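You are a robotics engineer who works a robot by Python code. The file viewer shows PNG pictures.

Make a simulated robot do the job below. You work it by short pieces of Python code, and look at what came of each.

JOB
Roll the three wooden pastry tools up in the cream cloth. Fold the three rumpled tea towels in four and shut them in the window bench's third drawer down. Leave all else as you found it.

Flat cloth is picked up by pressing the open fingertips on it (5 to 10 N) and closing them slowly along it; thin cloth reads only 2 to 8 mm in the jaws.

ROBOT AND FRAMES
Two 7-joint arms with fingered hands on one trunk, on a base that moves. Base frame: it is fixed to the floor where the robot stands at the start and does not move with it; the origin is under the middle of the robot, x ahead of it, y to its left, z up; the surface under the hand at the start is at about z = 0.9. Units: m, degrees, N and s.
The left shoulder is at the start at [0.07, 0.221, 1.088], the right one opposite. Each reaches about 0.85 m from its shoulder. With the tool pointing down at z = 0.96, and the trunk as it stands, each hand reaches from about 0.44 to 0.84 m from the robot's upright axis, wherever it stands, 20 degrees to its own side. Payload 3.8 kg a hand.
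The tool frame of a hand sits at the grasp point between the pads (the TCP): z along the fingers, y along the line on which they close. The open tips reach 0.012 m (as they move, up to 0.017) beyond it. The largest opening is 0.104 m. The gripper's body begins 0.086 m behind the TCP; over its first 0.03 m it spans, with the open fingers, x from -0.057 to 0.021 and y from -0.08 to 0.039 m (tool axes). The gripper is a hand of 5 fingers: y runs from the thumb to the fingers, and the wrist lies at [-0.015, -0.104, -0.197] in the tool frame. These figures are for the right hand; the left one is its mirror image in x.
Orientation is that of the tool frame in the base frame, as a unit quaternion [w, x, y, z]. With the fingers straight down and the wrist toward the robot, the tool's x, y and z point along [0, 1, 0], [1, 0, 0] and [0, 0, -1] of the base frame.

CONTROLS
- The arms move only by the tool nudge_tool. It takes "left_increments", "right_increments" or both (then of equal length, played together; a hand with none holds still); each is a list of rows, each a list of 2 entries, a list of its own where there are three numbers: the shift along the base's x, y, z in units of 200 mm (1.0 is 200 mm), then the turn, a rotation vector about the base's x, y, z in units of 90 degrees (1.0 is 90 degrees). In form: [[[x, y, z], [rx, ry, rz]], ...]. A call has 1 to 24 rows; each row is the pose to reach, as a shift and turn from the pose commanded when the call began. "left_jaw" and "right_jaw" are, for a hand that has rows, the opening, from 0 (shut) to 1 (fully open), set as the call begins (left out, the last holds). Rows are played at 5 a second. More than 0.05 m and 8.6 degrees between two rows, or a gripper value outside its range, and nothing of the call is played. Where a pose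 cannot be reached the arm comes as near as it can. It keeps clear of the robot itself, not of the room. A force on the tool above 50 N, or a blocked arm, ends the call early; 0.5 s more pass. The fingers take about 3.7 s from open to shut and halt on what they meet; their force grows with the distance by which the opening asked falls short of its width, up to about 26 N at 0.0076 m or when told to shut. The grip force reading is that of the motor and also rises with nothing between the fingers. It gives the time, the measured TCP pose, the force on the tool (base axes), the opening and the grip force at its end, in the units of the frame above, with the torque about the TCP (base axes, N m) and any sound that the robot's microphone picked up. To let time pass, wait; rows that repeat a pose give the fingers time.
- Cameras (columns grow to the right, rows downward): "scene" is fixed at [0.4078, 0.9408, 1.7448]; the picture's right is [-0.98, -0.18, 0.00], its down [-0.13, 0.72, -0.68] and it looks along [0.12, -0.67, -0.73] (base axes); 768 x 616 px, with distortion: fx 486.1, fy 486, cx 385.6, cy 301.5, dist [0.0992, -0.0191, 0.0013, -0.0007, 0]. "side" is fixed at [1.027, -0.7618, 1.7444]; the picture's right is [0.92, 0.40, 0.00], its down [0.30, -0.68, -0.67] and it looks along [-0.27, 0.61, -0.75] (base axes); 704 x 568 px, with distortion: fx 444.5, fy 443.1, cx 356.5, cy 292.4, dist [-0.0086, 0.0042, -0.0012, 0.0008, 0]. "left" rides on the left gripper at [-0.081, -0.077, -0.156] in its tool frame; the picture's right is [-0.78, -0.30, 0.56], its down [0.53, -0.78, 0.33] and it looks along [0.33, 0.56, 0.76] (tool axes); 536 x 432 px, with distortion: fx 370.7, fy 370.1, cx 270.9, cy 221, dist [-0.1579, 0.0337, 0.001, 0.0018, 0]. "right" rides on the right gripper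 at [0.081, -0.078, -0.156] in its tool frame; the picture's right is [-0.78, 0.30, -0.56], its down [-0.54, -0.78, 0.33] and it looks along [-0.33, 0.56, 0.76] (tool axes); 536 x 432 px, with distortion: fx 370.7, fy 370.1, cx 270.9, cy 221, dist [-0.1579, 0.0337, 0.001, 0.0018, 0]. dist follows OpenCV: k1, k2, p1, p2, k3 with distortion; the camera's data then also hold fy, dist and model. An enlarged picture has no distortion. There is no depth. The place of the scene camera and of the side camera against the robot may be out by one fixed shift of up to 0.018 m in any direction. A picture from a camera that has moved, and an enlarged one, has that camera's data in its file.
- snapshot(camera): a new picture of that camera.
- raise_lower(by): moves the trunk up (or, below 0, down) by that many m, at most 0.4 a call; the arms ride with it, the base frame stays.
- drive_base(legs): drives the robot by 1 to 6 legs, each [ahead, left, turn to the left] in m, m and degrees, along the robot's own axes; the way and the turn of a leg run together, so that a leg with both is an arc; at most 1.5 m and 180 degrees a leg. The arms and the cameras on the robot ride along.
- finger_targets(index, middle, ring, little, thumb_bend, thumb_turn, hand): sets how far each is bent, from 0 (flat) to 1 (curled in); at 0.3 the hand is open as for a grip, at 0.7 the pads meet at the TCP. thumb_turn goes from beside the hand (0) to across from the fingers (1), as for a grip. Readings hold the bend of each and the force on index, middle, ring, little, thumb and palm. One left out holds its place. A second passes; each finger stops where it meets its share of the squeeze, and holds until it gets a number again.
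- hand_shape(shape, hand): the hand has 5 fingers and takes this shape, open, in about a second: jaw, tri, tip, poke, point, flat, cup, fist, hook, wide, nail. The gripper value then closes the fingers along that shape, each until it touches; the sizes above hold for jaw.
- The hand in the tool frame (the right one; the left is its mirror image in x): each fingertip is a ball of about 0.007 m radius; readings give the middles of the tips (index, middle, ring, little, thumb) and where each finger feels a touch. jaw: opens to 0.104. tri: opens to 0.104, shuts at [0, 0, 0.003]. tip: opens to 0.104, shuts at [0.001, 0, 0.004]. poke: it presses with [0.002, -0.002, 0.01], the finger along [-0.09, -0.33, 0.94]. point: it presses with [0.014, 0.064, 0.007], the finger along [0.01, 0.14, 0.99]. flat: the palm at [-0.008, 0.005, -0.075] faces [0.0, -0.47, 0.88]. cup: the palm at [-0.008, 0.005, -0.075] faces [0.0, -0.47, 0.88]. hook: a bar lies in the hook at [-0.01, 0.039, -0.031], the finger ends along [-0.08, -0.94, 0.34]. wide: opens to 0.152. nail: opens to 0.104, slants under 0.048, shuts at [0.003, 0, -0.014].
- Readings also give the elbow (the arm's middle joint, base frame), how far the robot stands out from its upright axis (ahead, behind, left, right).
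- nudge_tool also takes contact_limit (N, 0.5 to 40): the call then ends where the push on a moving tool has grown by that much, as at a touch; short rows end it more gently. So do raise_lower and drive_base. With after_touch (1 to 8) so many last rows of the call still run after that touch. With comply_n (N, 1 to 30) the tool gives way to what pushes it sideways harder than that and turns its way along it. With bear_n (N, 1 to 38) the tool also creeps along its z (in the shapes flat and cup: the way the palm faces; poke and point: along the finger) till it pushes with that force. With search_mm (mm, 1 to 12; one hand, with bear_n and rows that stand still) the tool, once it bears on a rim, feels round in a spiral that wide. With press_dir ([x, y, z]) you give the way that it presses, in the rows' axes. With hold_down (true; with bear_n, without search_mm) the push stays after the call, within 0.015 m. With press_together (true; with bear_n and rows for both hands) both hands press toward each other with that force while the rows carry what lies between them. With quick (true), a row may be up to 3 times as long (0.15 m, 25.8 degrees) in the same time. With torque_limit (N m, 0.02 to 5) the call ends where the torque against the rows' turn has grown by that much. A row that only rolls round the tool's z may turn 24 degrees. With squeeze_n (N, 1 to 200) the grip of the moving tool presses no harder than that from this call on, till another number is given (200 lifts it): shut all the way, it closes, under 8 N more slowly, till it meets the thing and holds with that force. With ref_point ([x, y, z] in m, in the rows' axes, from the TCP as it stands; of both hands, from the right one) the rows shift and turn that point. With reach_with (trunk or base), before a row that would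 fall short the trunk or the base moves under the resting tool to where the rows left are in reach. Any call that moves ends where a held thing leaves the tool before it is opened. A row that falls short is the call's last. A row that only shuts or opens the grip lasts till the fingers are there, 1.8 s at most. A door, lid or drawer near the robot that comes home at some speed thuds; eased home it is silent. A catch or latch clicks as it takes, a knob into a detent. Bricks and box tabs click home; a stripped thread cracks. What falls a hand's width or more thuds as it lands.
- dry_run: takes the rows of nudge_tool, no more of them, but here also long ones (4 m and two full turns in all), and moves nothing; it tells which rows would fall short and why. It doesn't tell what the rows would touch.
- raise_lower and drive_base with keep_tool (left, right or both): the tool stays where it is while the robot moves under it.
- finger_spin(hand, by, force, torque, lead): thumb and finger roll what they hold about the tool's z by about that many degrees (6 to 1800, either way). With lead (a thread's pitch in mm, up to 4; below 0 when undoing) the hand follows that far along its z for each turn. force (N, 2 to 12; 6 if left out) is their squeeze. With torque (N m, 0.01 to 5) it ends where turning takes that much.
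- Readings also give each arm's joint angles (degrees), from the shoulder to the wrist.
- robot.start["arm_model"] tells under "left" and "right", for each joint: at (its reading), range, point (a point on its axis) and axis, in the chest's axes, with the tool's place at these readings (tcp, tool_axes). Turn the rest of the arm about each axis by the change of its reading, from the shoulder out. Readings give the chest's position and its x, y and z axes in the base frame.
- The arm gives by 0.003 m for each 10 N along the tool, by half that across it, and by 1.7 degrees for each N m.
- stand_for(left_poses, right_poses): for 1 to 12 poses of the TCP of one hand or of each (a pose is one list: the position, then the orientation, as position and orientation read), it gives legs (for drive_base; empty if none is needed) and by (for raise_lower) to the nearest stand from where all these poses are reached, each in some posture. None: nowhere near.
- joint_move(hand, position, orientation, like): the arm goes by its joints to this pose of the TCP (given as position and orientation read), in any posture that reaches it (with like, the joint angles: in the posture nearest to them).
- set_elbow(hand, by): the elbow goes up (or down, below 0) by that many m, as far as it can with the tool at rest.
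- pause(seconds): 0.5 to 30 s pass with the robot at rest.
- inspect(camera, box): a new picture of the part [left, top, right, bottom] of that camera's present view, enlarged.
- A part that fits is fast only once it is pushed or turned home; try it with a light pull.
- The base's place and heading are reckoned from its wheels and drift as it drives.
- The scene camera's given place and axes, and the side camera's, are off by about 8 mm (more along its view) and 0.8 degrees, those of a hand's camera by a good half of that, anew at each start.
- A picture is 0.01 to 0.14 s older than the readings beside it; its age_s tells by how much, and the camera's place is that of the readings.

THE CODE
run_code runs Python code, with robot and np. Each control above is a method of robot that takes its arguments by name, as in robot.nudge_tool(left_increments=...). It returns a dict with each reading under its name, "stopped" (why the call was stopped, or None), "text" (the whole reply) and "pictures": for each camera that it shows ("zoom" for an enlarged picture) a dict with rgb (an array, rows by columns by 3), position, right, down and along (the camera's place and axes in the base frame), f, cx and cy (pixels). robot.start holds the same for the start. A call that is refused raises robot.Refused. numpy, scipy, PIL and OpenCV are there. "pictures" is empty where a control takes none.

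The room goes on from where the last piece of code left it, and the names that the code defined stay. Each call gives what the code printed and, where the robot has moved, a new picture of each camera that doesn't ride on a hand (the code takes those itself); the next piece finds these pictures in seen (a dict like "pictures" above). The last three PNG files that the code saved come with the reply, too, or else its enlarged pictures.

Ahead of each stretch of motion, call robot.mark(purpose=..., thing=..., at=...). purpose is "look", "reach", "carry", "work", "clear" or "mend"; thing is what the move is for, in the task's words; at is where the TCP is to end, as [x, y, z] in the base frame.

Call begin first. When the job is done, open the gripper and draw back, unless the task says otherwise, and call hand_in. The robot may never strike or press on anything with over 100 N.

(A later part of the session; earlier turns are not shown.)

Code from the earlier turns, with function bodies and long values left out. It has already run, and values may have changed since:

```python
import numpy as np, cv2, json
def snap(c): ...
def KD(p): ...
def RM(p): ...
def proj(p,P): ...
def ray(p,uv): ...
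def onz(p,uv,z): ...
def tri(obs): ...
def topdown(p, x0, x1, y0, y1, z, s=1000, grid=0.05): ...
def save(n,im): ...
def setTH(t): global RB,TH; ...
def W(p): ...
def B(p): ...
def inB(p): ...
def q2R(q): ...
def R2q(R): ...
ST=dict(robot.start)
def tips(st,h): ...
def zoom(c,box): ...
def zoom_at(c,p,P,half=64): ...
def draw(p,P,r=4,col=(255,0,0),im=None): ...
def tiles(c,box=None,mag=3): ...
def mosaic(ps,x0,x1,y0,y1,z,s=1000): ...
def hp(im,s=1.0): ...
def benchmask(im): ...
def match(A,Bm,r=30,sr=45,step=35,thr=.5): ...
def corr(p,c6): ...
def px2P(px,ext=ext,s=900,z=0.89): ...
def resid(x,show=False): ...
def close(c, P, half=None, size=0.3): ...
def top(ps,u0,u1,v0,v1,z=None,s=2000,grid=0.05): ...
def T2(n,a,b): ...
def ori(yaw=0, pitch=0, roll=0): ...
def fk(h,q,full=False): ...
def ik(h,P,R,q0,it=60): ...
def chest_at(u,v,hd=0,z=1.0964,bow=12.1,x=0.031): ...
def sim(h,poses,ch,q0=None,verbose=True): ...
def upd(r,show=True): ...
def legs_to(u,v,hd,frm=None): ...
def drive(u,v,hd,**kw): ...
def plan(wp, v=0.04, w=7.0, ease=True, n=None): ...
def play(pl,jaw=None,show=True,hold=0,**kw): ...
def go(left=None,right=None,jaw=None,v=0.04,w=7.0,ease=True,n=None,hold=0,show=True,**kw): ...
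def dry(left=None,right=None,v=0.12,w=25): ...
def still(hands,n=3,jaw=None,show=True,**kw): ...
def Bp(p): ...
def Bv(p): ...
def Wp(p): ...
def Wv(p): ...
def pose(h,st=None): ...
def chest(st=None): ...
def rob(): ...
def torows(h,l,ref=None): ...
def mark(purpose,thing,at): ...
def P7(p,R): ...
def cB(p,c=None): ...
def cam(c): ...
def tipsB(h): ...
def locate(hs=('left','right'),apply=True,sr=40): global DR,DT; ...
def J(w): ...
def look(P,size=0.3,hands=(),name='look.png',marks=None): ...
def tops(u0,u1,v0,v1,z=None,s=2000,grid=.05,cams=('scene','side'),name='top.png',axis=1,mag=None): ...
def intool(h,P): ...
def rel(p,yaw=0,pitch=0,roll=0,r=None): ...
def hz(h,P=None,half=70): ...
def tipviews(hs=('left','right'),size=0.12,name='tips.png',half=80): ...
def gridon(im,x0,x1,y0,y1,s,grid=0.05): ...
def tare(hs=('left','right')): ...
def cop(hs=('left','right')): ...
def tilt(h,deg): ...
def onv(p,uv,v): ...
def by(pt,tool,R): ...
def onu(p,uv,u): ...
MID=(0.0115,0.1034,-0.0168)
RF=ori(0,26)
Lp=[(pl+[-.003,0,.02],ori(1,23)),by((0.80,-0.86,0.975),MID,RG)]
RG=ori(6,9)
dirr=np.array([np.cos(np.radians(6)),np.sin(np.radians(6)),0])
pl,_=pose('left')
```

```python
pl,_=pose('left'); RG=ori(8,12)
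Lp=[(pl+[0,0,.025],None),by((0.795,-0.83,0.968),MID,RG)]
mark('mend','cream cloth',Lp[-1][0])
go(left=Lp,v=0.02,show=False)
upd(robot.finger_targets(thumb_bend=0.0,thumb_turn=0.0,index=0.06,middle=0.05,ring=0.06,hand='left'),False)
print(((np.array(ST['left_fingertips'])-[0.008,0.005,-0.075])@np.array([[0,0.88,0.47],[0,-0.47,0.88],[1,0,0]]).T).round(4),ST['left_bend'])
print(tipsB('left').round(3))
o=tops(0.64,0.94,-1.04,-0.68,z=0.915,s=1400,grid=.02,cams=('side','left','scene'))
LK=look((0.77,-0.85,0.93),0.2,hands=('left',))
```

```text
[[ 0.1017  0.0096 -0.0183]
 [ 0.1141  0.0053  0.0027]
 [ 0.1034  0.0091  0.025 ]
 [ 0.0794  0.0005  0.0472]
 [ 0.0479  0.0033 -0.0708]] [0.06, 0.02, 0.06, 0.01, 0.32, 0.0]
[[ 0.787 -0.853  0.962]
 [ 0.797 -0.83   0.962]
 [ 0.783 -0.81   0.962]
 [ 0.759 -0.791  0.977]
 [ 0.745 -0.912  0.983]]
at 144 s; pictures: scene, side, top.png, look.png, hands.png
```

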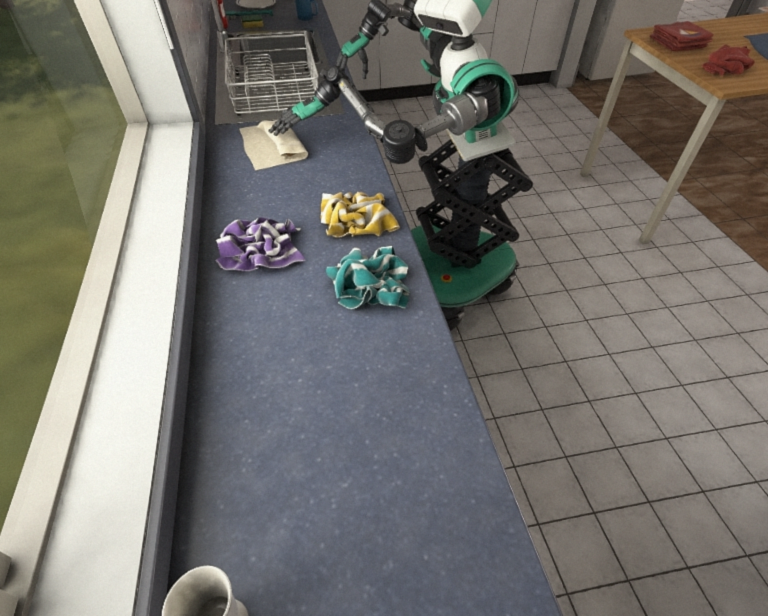

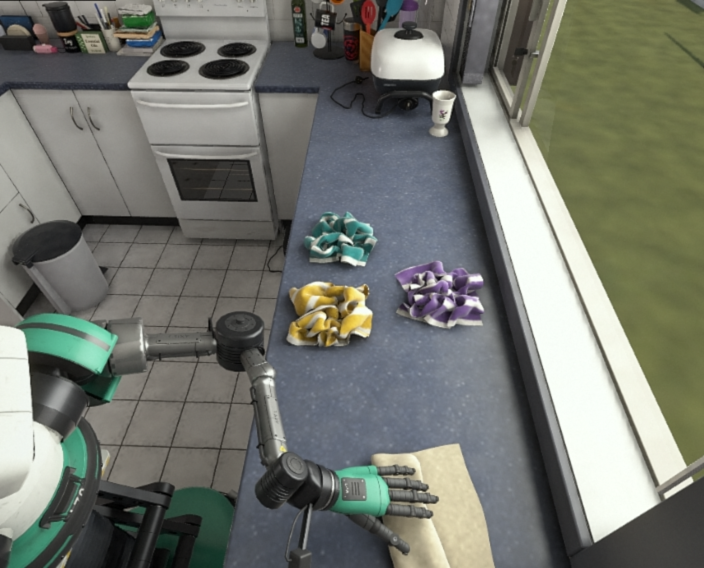

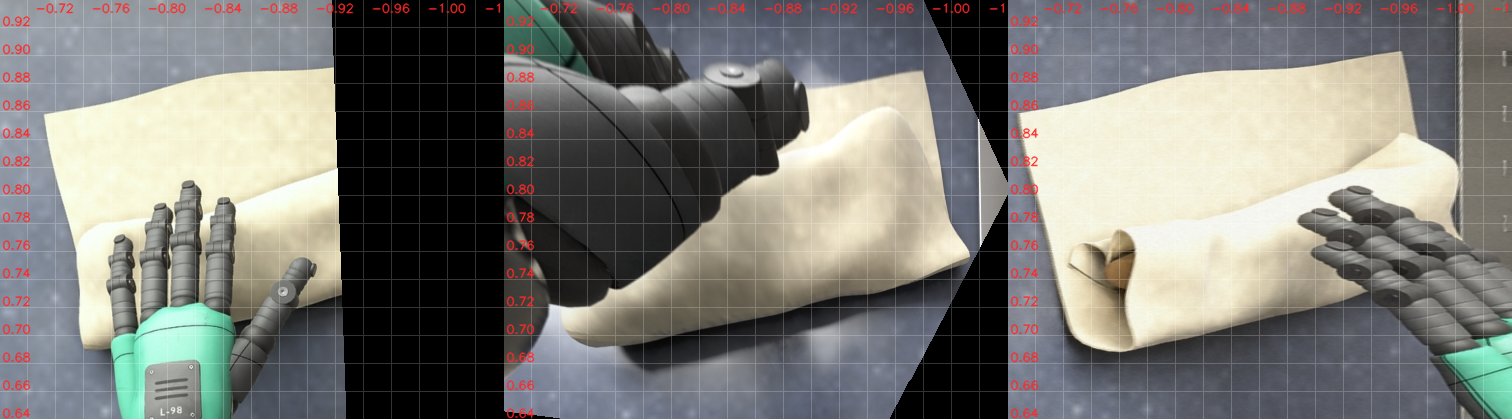

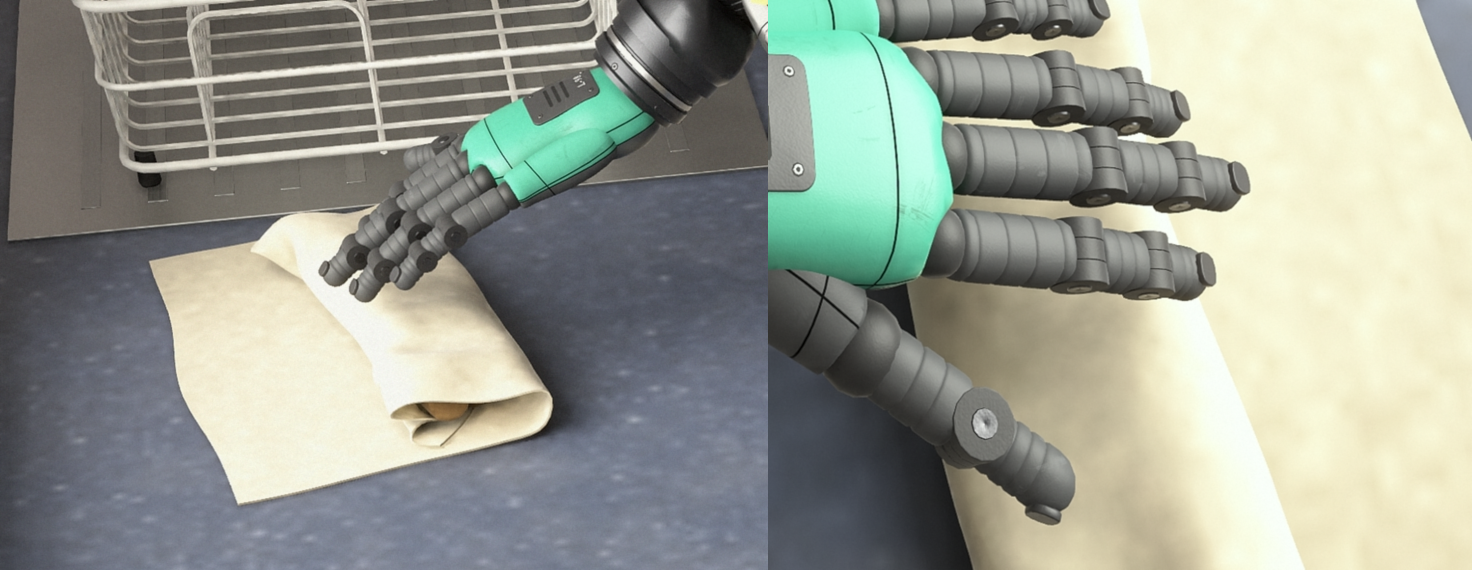

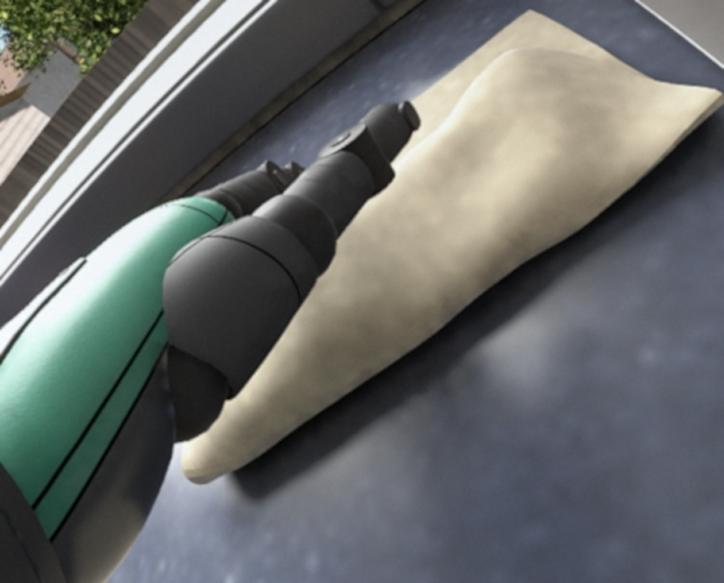

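```python
RG=ori(6,4); dirr=np.array([np.cos(np.radians(8)),np.sin(np.radians(8)),0])
go(left=[by((0.772,-0.812,0.965),MID,RG)],v=0.02,show=False); tare(('left',))
go(left=[by((0.772,-0.812,0.93),MID,RG)],v=0.004,ease=False,contact_limit=3)
print(tipsB('left').round(3)); cop(('left',))
pl,_=pose('left'); mark('work','cream cloth',pl+dirr*.04)
go(left=[(pl+dirr*.035+[0,0,-.004],None)],v=0.004,ease=False,bear_n=6)
print(tipsB('left').round(3)); cop(('left',))
LK=look((0.78,-0.82,0.93),0.2,hands=('left',))
```

```text
t 147.7 stopped: stopped in row 8 (left hand): the force on the tool changed by as much as was asked; the commanded pose now lies on the row's line, as far along as the tool got | rob [ 0.075 -0.879 -0.46 ] chest [ 0.108 -0.877  1.096]
  left [ 0.6715 -0.8342  0.9199] ypr [6.3 4.2 0.1] F [0.4 0.1 1.9] w 0.1589 g 0.0 [0.0, 0.1, 0.0, 0.0, 0.0, 0.0] [86, 27, -69, 100, 39, -93, 69]
  right [ 0.4755 -1.1     0.9994] ypr [ 8.2 -0.   0. ] F [-0.2 -0.2  0.3] w 0.0601 g 0.0 [0.0, 0.1, 0.0, 0.0, 0.0, 0.0] [97, 86, -59, 143, -98, 82, -130]
[[ 0.761 -0.835  0.945]
 [ 0.77  -0.813  0.942]
 [ 0.757 -0.793  0.944]
 [ 0.737 -0.772  0.963]
 [ 0.641 -0.947  1.001]]
left F tool [ 0.2 -0.1 -1.7] centre of pressure x -0.0024 y 0.1182 tips [[-0.0103, 0.0904, -0.0185], [0.0105, 0.1016, -0.0144], [-0.1085, -0.0367, -0.0846]]
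t 150.1 stopped: None | rob [ 0.075 -0.879 -0.46 ] chest [ 0.107 -0.877  1.096]
  left [ 0.707  -0.829   0.9128] ypr [6.4 4.2 0.1] F [-0.1  0.5  2.3] w 0.1598 g 0.1 [0.1, 0.0, 0.1, 0.0, 0.0, 0.0] [87, 25, -69, 92, 38, -88, 64]
  right [ 0.4754 -1.1     0.9996] ypr [ 8.2 -0.   0. ] F [-0.1 -0.3  0.3] w 0.0601 g 0.0 [0.0, 0.0, 0.0, 0.0, 0.1, 0.0] [97, 86, -59, 143, -98, 82, -130]
[[ 0.798 -0.829  0.939]
 [ 0.804 -0.807  0.933]
 [ 0.792 -0.788  0.937]
 [ 0.773 -0.766  0.955]
 [ 0.676 -0.942  0.994]]
left F tool [ 0.7 -0.5 -2.1] centre of pressure x -0.0219 y 0.1233 tips [[-0.0099, 0.0925, -0.0198], [0.0109, 0.0998, -0.0131], [-0.1085, -0.0367, -0.0846]]
at 150 s; pictures: scene, side, look.png, hands.png
```

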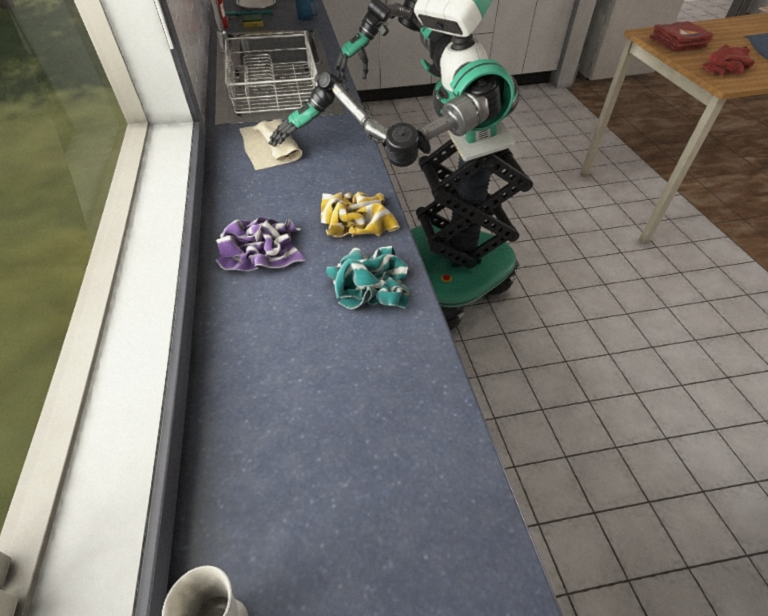

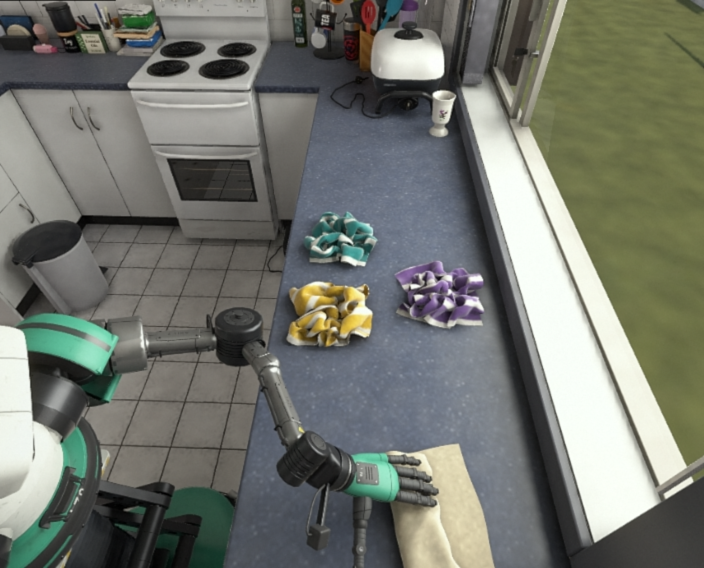

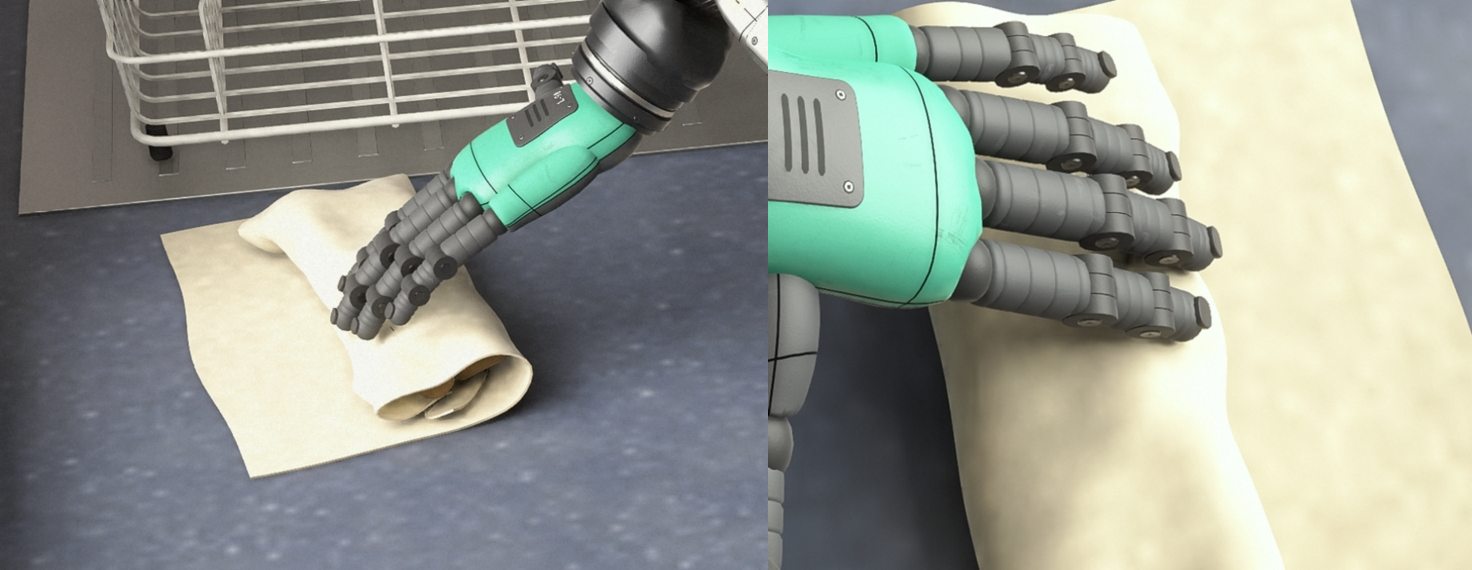

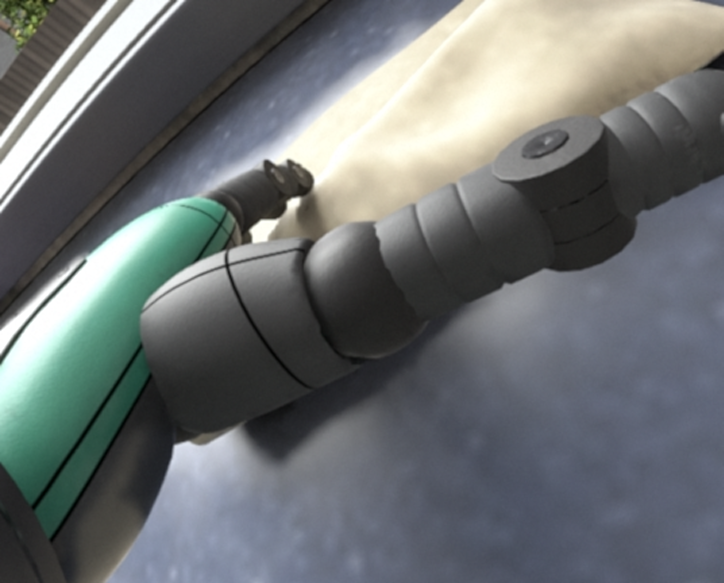

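```python
m=tipsB('left')[1]; MID=tuple(ST['left_fingertips'][1])
Lp=[by(m+dirr*.065+[0,0,-.008],MID,ori(7,16))]
mark('work','cream cloth',Lp[-1][0])
go(left=Lp,v=0.005,ease=False,bear_n=6)
print(tipsB('left').round(3)); cop(('left',))
LK=look((0.80,-0.84,0.93),0.25)
```

```text
t 151.6 stopped: stopped in row 6 (left hand): the held thing left the tool; the commanded pose is now the measured one | rob [ 0.075 -0.879 -0.46 ] chest [ 0.108 -0.877  1.096]
  left [ 0.7236 -0.8276  0.904 ] ypr [ 6.1  6.7 -0.1] F [ 0.2 -0.2  0.1] w 0.1582 g 0.1 [0.0, 0.1, 0.0, 0.0, 0.0, 0.0] [86, 25, -69, 90, 35, -84, 64]
  right [ 0.4755 -1.1001  0.9996] ypr [ 8.2 -0.   0. ] F [-0.1 -0.3  0.3] w 0.0601 g 0.1 [0.0, 0.0, 0.1, 0.1, 0.1, 0.1] [97, 86, -59, 143, -98, 82, -130]
[[ 0.812 -0.829  0.933]
 [ 0.819 -0.806  0.929]
 [ 0.808 -0.787  0.932]
 [ 0.787 -0.765  0.95 ]
 [ 0.69  -0.94   0.984]]
left F tool [-0.  -0.4  0.1] centre of pressure x -0.2520 y -0.7770 tips [[-0.0112, 0.0902, -0.0181], [0.0109, 0.0998, -0.0131], [-0.1082, -0.0361, -0.0843]]
at 152 s; pictures: scene, side, look.png
```

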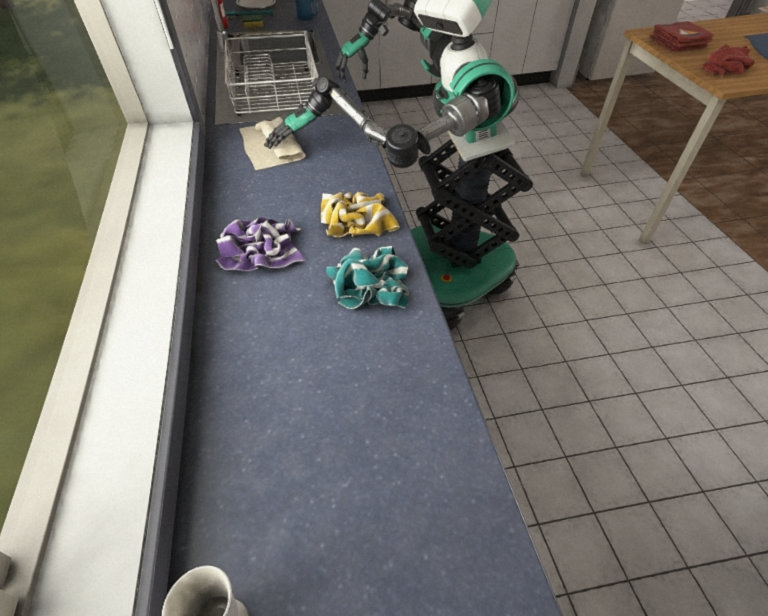

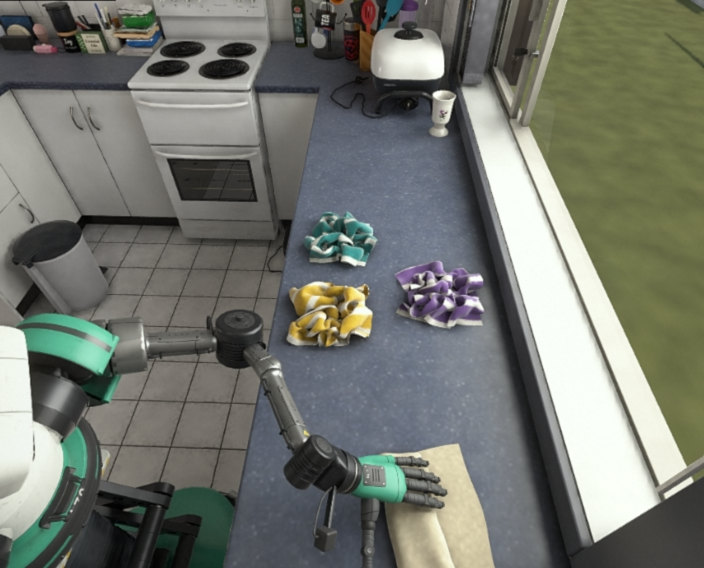

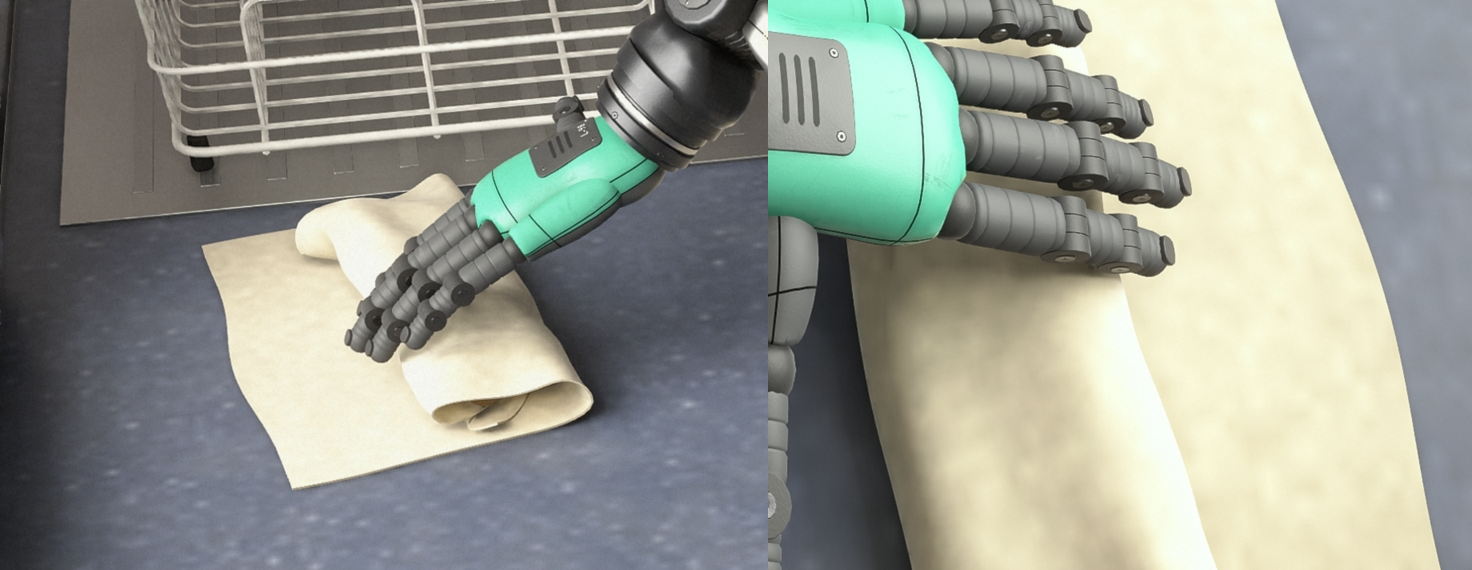

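```python
for u,p,z in((0.62,-45,0.945),(0.58,-55,0.95),(0.56,-65,0.955),(0.55,-75,0.96),(0.60,-60,0.955)):
    sim('left',[((0.75,-0.845,0.92),ori(10,12)),((u,-0.845,z),ori(0,p))],chest(),verbose=False)
    o_=sim('left',[((0.75,-0.845,0.92),ori(10,12)),((u,-0.845,z),ori(0,p))],chest(),verbose=False)[-1]; print(u,p,o_[0].round(0),round(o_[1],4))
    r=robot.dry_run(left_increments=torows('left',plan({'left':[((0.75,-0.845,0.93),ori(10,12)),((u,-0.845,z),ori(0,p))]},0.05,8,False)['left'])); print(r['text'].split('\n')[0])
save('a.png',np.zeros((8,8,3),np.uint8))
```

```text
0.62 -45 [ 100.   12.  -72.   58.   85. -109.   47.] 0.0
every row is in reach
0.58 -55 [ 102.   14.  -78.   60.   98. -112.   50.] 0.0
every row is in reach
0.56 -65 [ 107.   12.  -90.   55.  114. -113.   48.] 0.0
every row is in reach
0.55 -75 [ 113.    6. -111.   46.  136. -114.   41.] 0.0001
every row is in reach
0.6 -60 [ 107.    5.  -88.   42.  106. -113.   40.] 0.0
every row is in reach
at 152 s; pictures: scene, side, a.png
```

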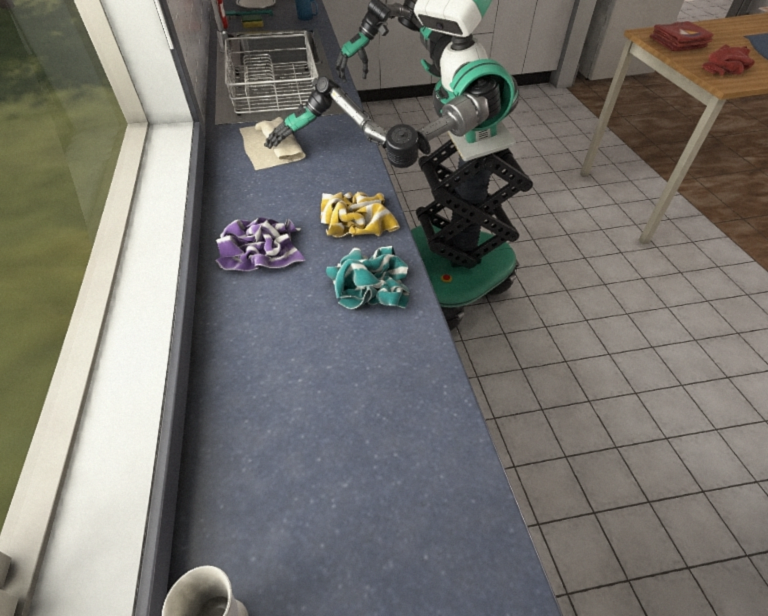

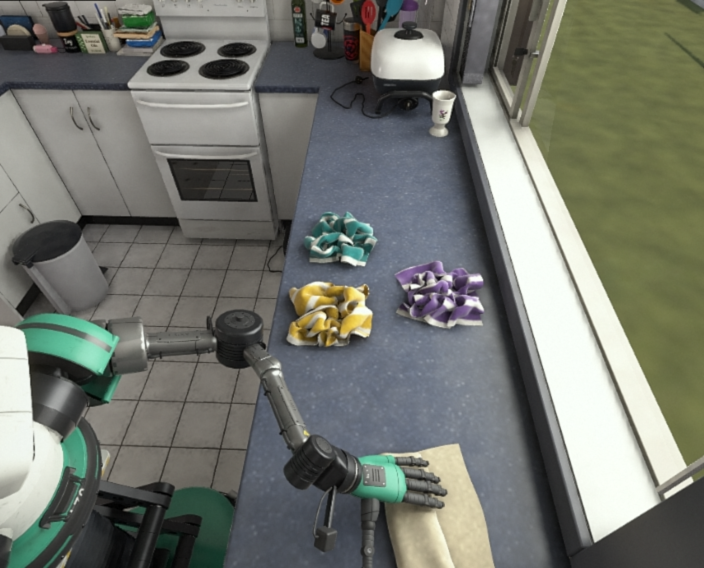

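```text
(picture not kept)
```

```python
pl,_=pose('left')
mark('reach','cream cloth',(0.748,-0.85,0.92))
go(left=[(pl+[.003,-.003,.035],None),((0.745,-0.85,0.975),ori(11,4))],v=0.025,show=False)
upd(robot.hand_shape(shape='jaw',hand='left'))
o=tops(0.64,0.94,-1.04,-0.68,z=0.915,s=1400,grid=.02,cams=('side','left','scene'))
print(tipsB('left').round(3))
LK=look((0.77,-0.85,0.93),0.25,hands=('left',))
```

```text
t 154.2 stopped: None | rob [ 0.075 -0.879 -0.46 ] chest [ 0.108 -0.877  1.096]
  left [ 0.7452 -0.8497  0.9753] ypr [11.1  4.   0.1] F [ 0.6  0.1 -0.2] w 0.1014 g 0.1 [0.0, 0.1, 0.0, 0.0, 0.0, 0.0] [94, 14, -66, 76, 39, -92, 61]
  right [ 0.4756 -1.1001  0.9995] ypr [ 8.2 -0.   0. ] F [ 0.1 -0.3  0.1] w 0.0601 g 0.1 [0.0, 0.0, 0.0, 0.0, 0.1, 0.0] [97, 86, -59, 143, -98, 82, -130]
[[ 0.806 -0.844  0.978]
 [ 0.803 -0.826  0.976]
 [ 0.803 -0.809  0.981]
 [ 0.794 -0.794  1.   ]
 [ 0.687 -0.868  0.97 ]]
at 154 s; pictures: scene, side, top.png, look.png, hands.png
```

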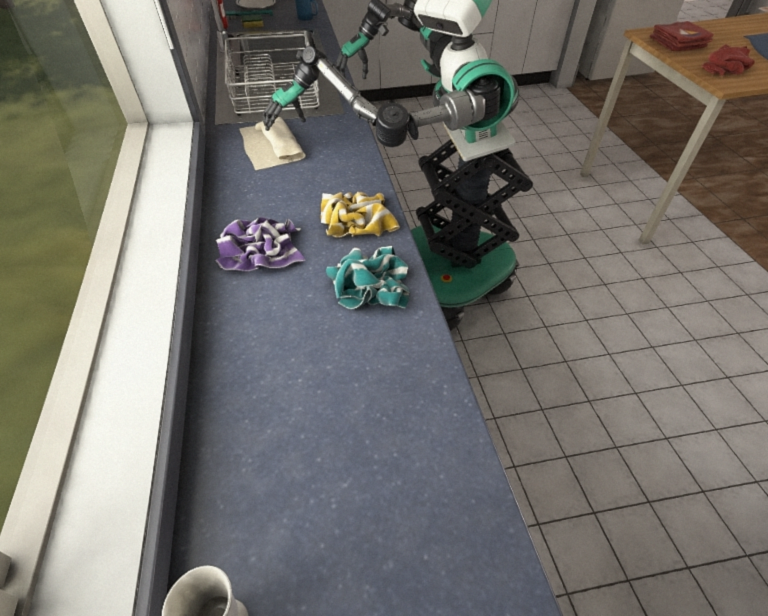

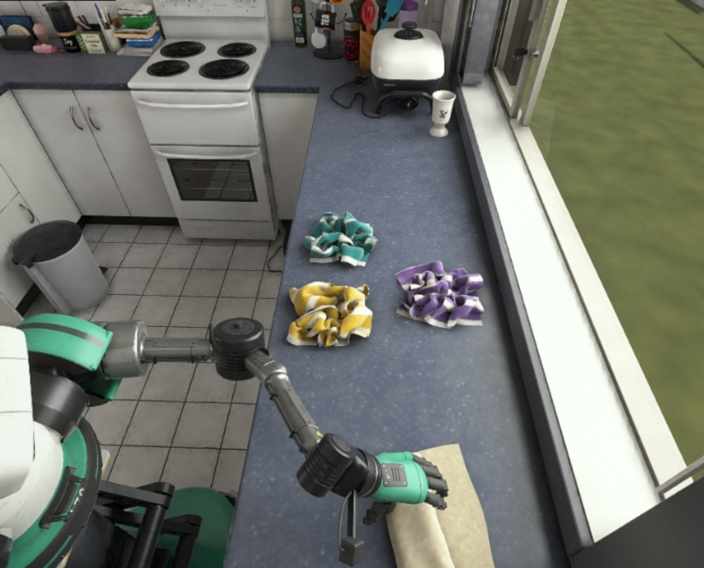

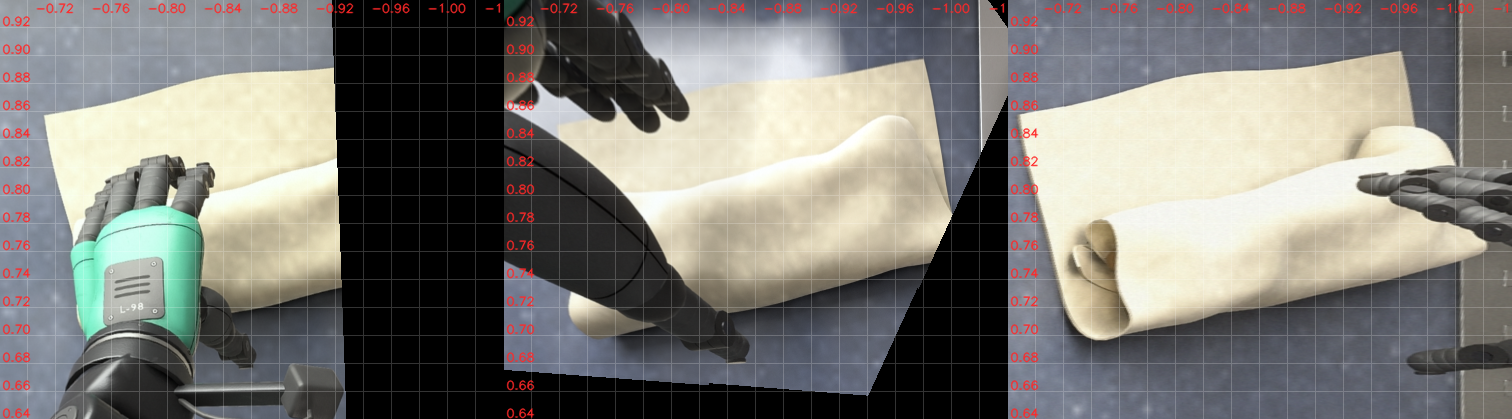

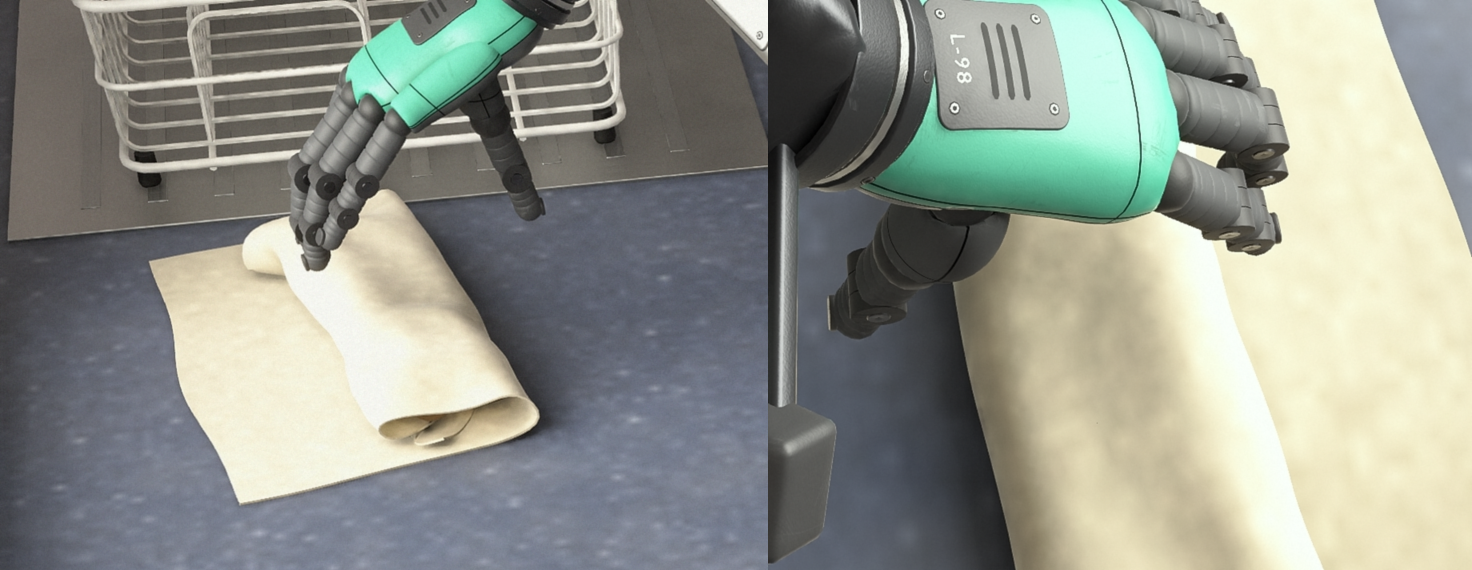

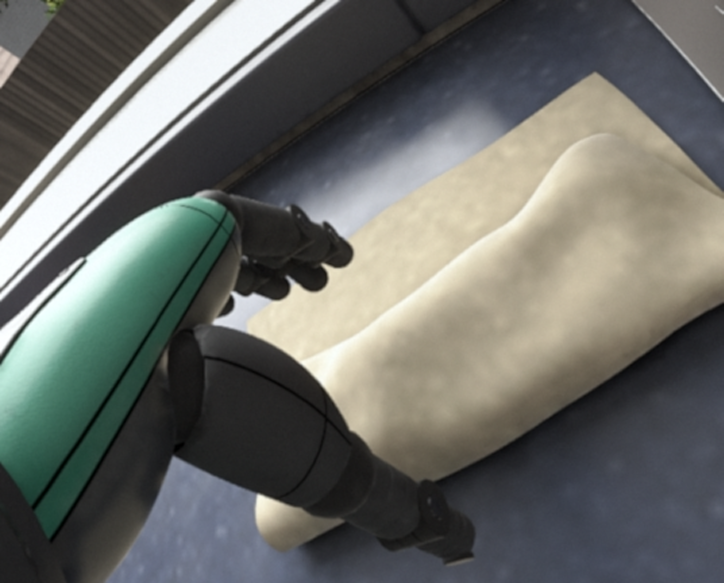

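```python
go(left=[((0.76,-0.86,0.955),ori(12,3)),((0.762,-0.862,0.9185),ori(12,2))],v=0.015,show=False)
mark('work','cream cloth',(0.58,-0.85,0.955))
still(['left'],1,jaw={'left':J(0.03)},squeeze_n=8,show=False)
still(['left'],2)
print(tipsB('left').round(3))
LK=look((0.77,-0.85,0.93),0.25,hands=('left',))
```

```text
t 158.1 stopped: None | rob [ 0.075 -0.879 -0.46 ] chest [ 0.108 -0.877  1.096]
  left [ 0.7618 -0.8615  0.9187] ypr [12.1  2.1 -0.2] F [0.  0.1 0.4] w 0.0617 g 8.2 [0.1, 0.1, 0.0, 0.0, 0.1, 0.0] [91, 11, -68, 68, 38, -86, 62]
  right [ 0.4756 -1.1     0.9995] ypr [ 8.2 -0.   0. ] F [ 0.   0.  -0.1] w 0.0601 g 0.0 [0.0, 0.1, 0.0, 0.0, 0.0, 0.0] [97, 86, -59, 143, -98, 82, -130]
[[ 0.799 -0.86   0.916]
 [ 0.793 -0.843  0.916]
 [ 0.789 -0.827  0.919]
 [ 0.786 -0.813  0.932]
 [ 0.721 -0.871  0.914]]
at 158 s; pictures: scene, side, look.png, hands.png
```

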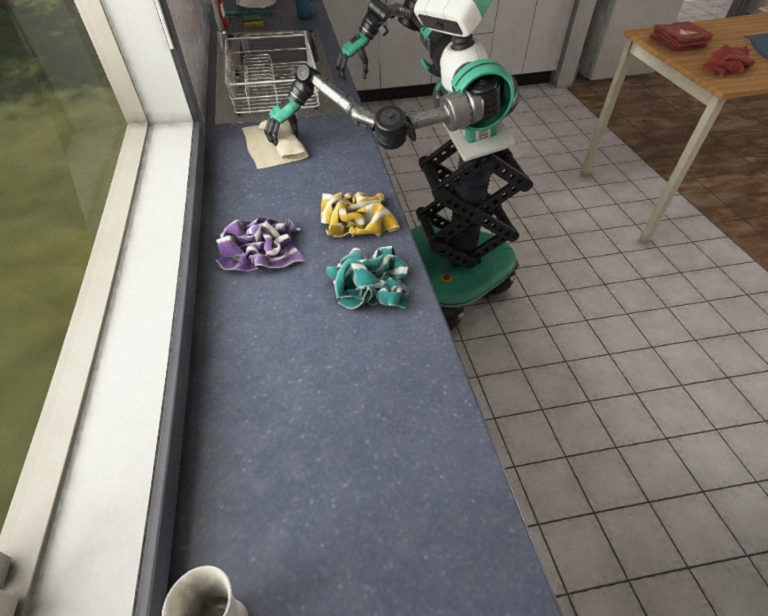

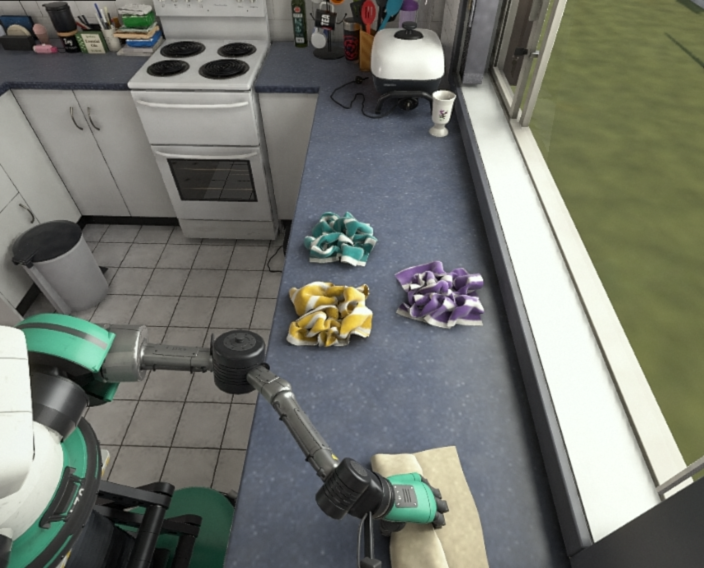

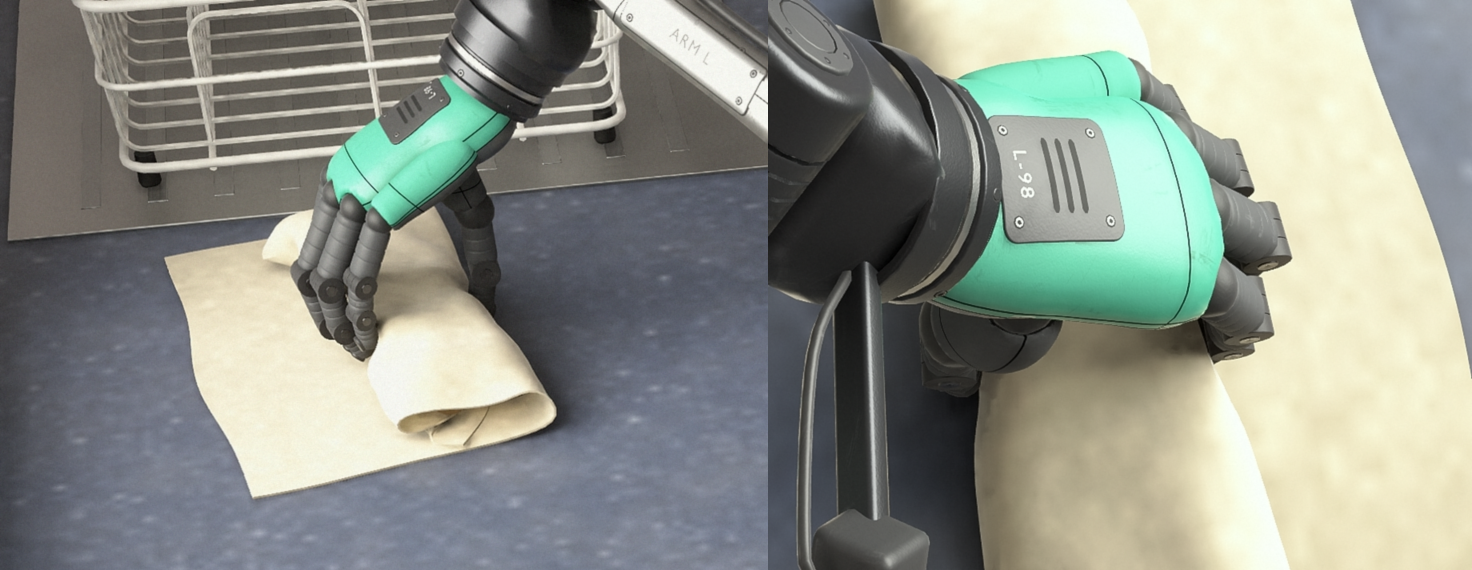

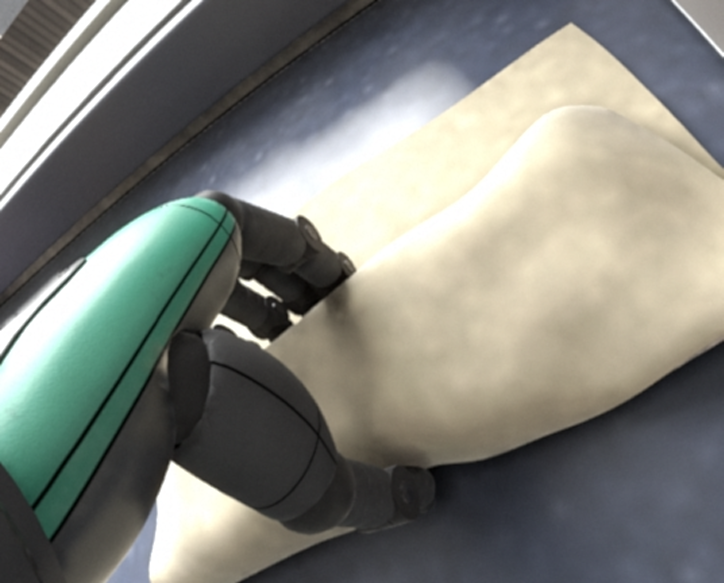

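```python
Lp=[((0.725,-0.859,0.932),ori(9,-17)),((0.655,-0.854,0.944),ori(5,-40)),((0.57,-0.85,0.954),ori(0,-68))]
r=dry(left=Lp,v=0.05,w=8)
if 'every row' in r['text']:
    go(left=Lp,v=0.014,w=5)
print(tipsB('left').round(3))
LK=look((0.60,-0.85,0.94),0.28,hands=('left','right'))
```

```text
dry: every row is in reach
left fingertips at the last pose, as now bent (base frame): [[0.867, -0.592, 0.918], [0.86, -0.576, 0.919], [0.856, -0.56, 0.921], [0.862, -0.541, 0.927], [0.838, -0.597, 0.991]]
t 161.6 stopped: stopped in row 16 (left hand): the held thing left the tool; the commanded pose is now the measured one | rob [ 0.075 -0.879 -0.46 ] chest [ 0.108 -0.877  1.096]
  left [ 0.5875 -0.8511  0.9518] ypr [  0.8 -62.2  -0.2] F [ 1.1  0.1 -0.1] w 0.0283 g 0.1 [0.1, 0.0, 0.1, 0.0, 0.0, 0.0] [105, 6, -85, 45, 106, -115, 44]
  right [ 0.4757 -1.0999  0.9994] ypr [ 8.2 -0.2  0. ] F [ 0.2 -0.1  0. ] w 0.0601 g 0.1 [0.0, 0.0, 0.0, 0.1, 0.1, 0.0] [97, 86, -59, 143, -98, 82, -130]
[[ 0.595 -0.856  0.929]
 [ 0.594 -0.841  0.93 ]
 [ 0.596 -0.823  0.931]
 [ 0.609 -0.809  0.936]
 [ 0.574 -0.852  0.971]]
at 162 s; pictures: scene, side, look.png, hands.png
```

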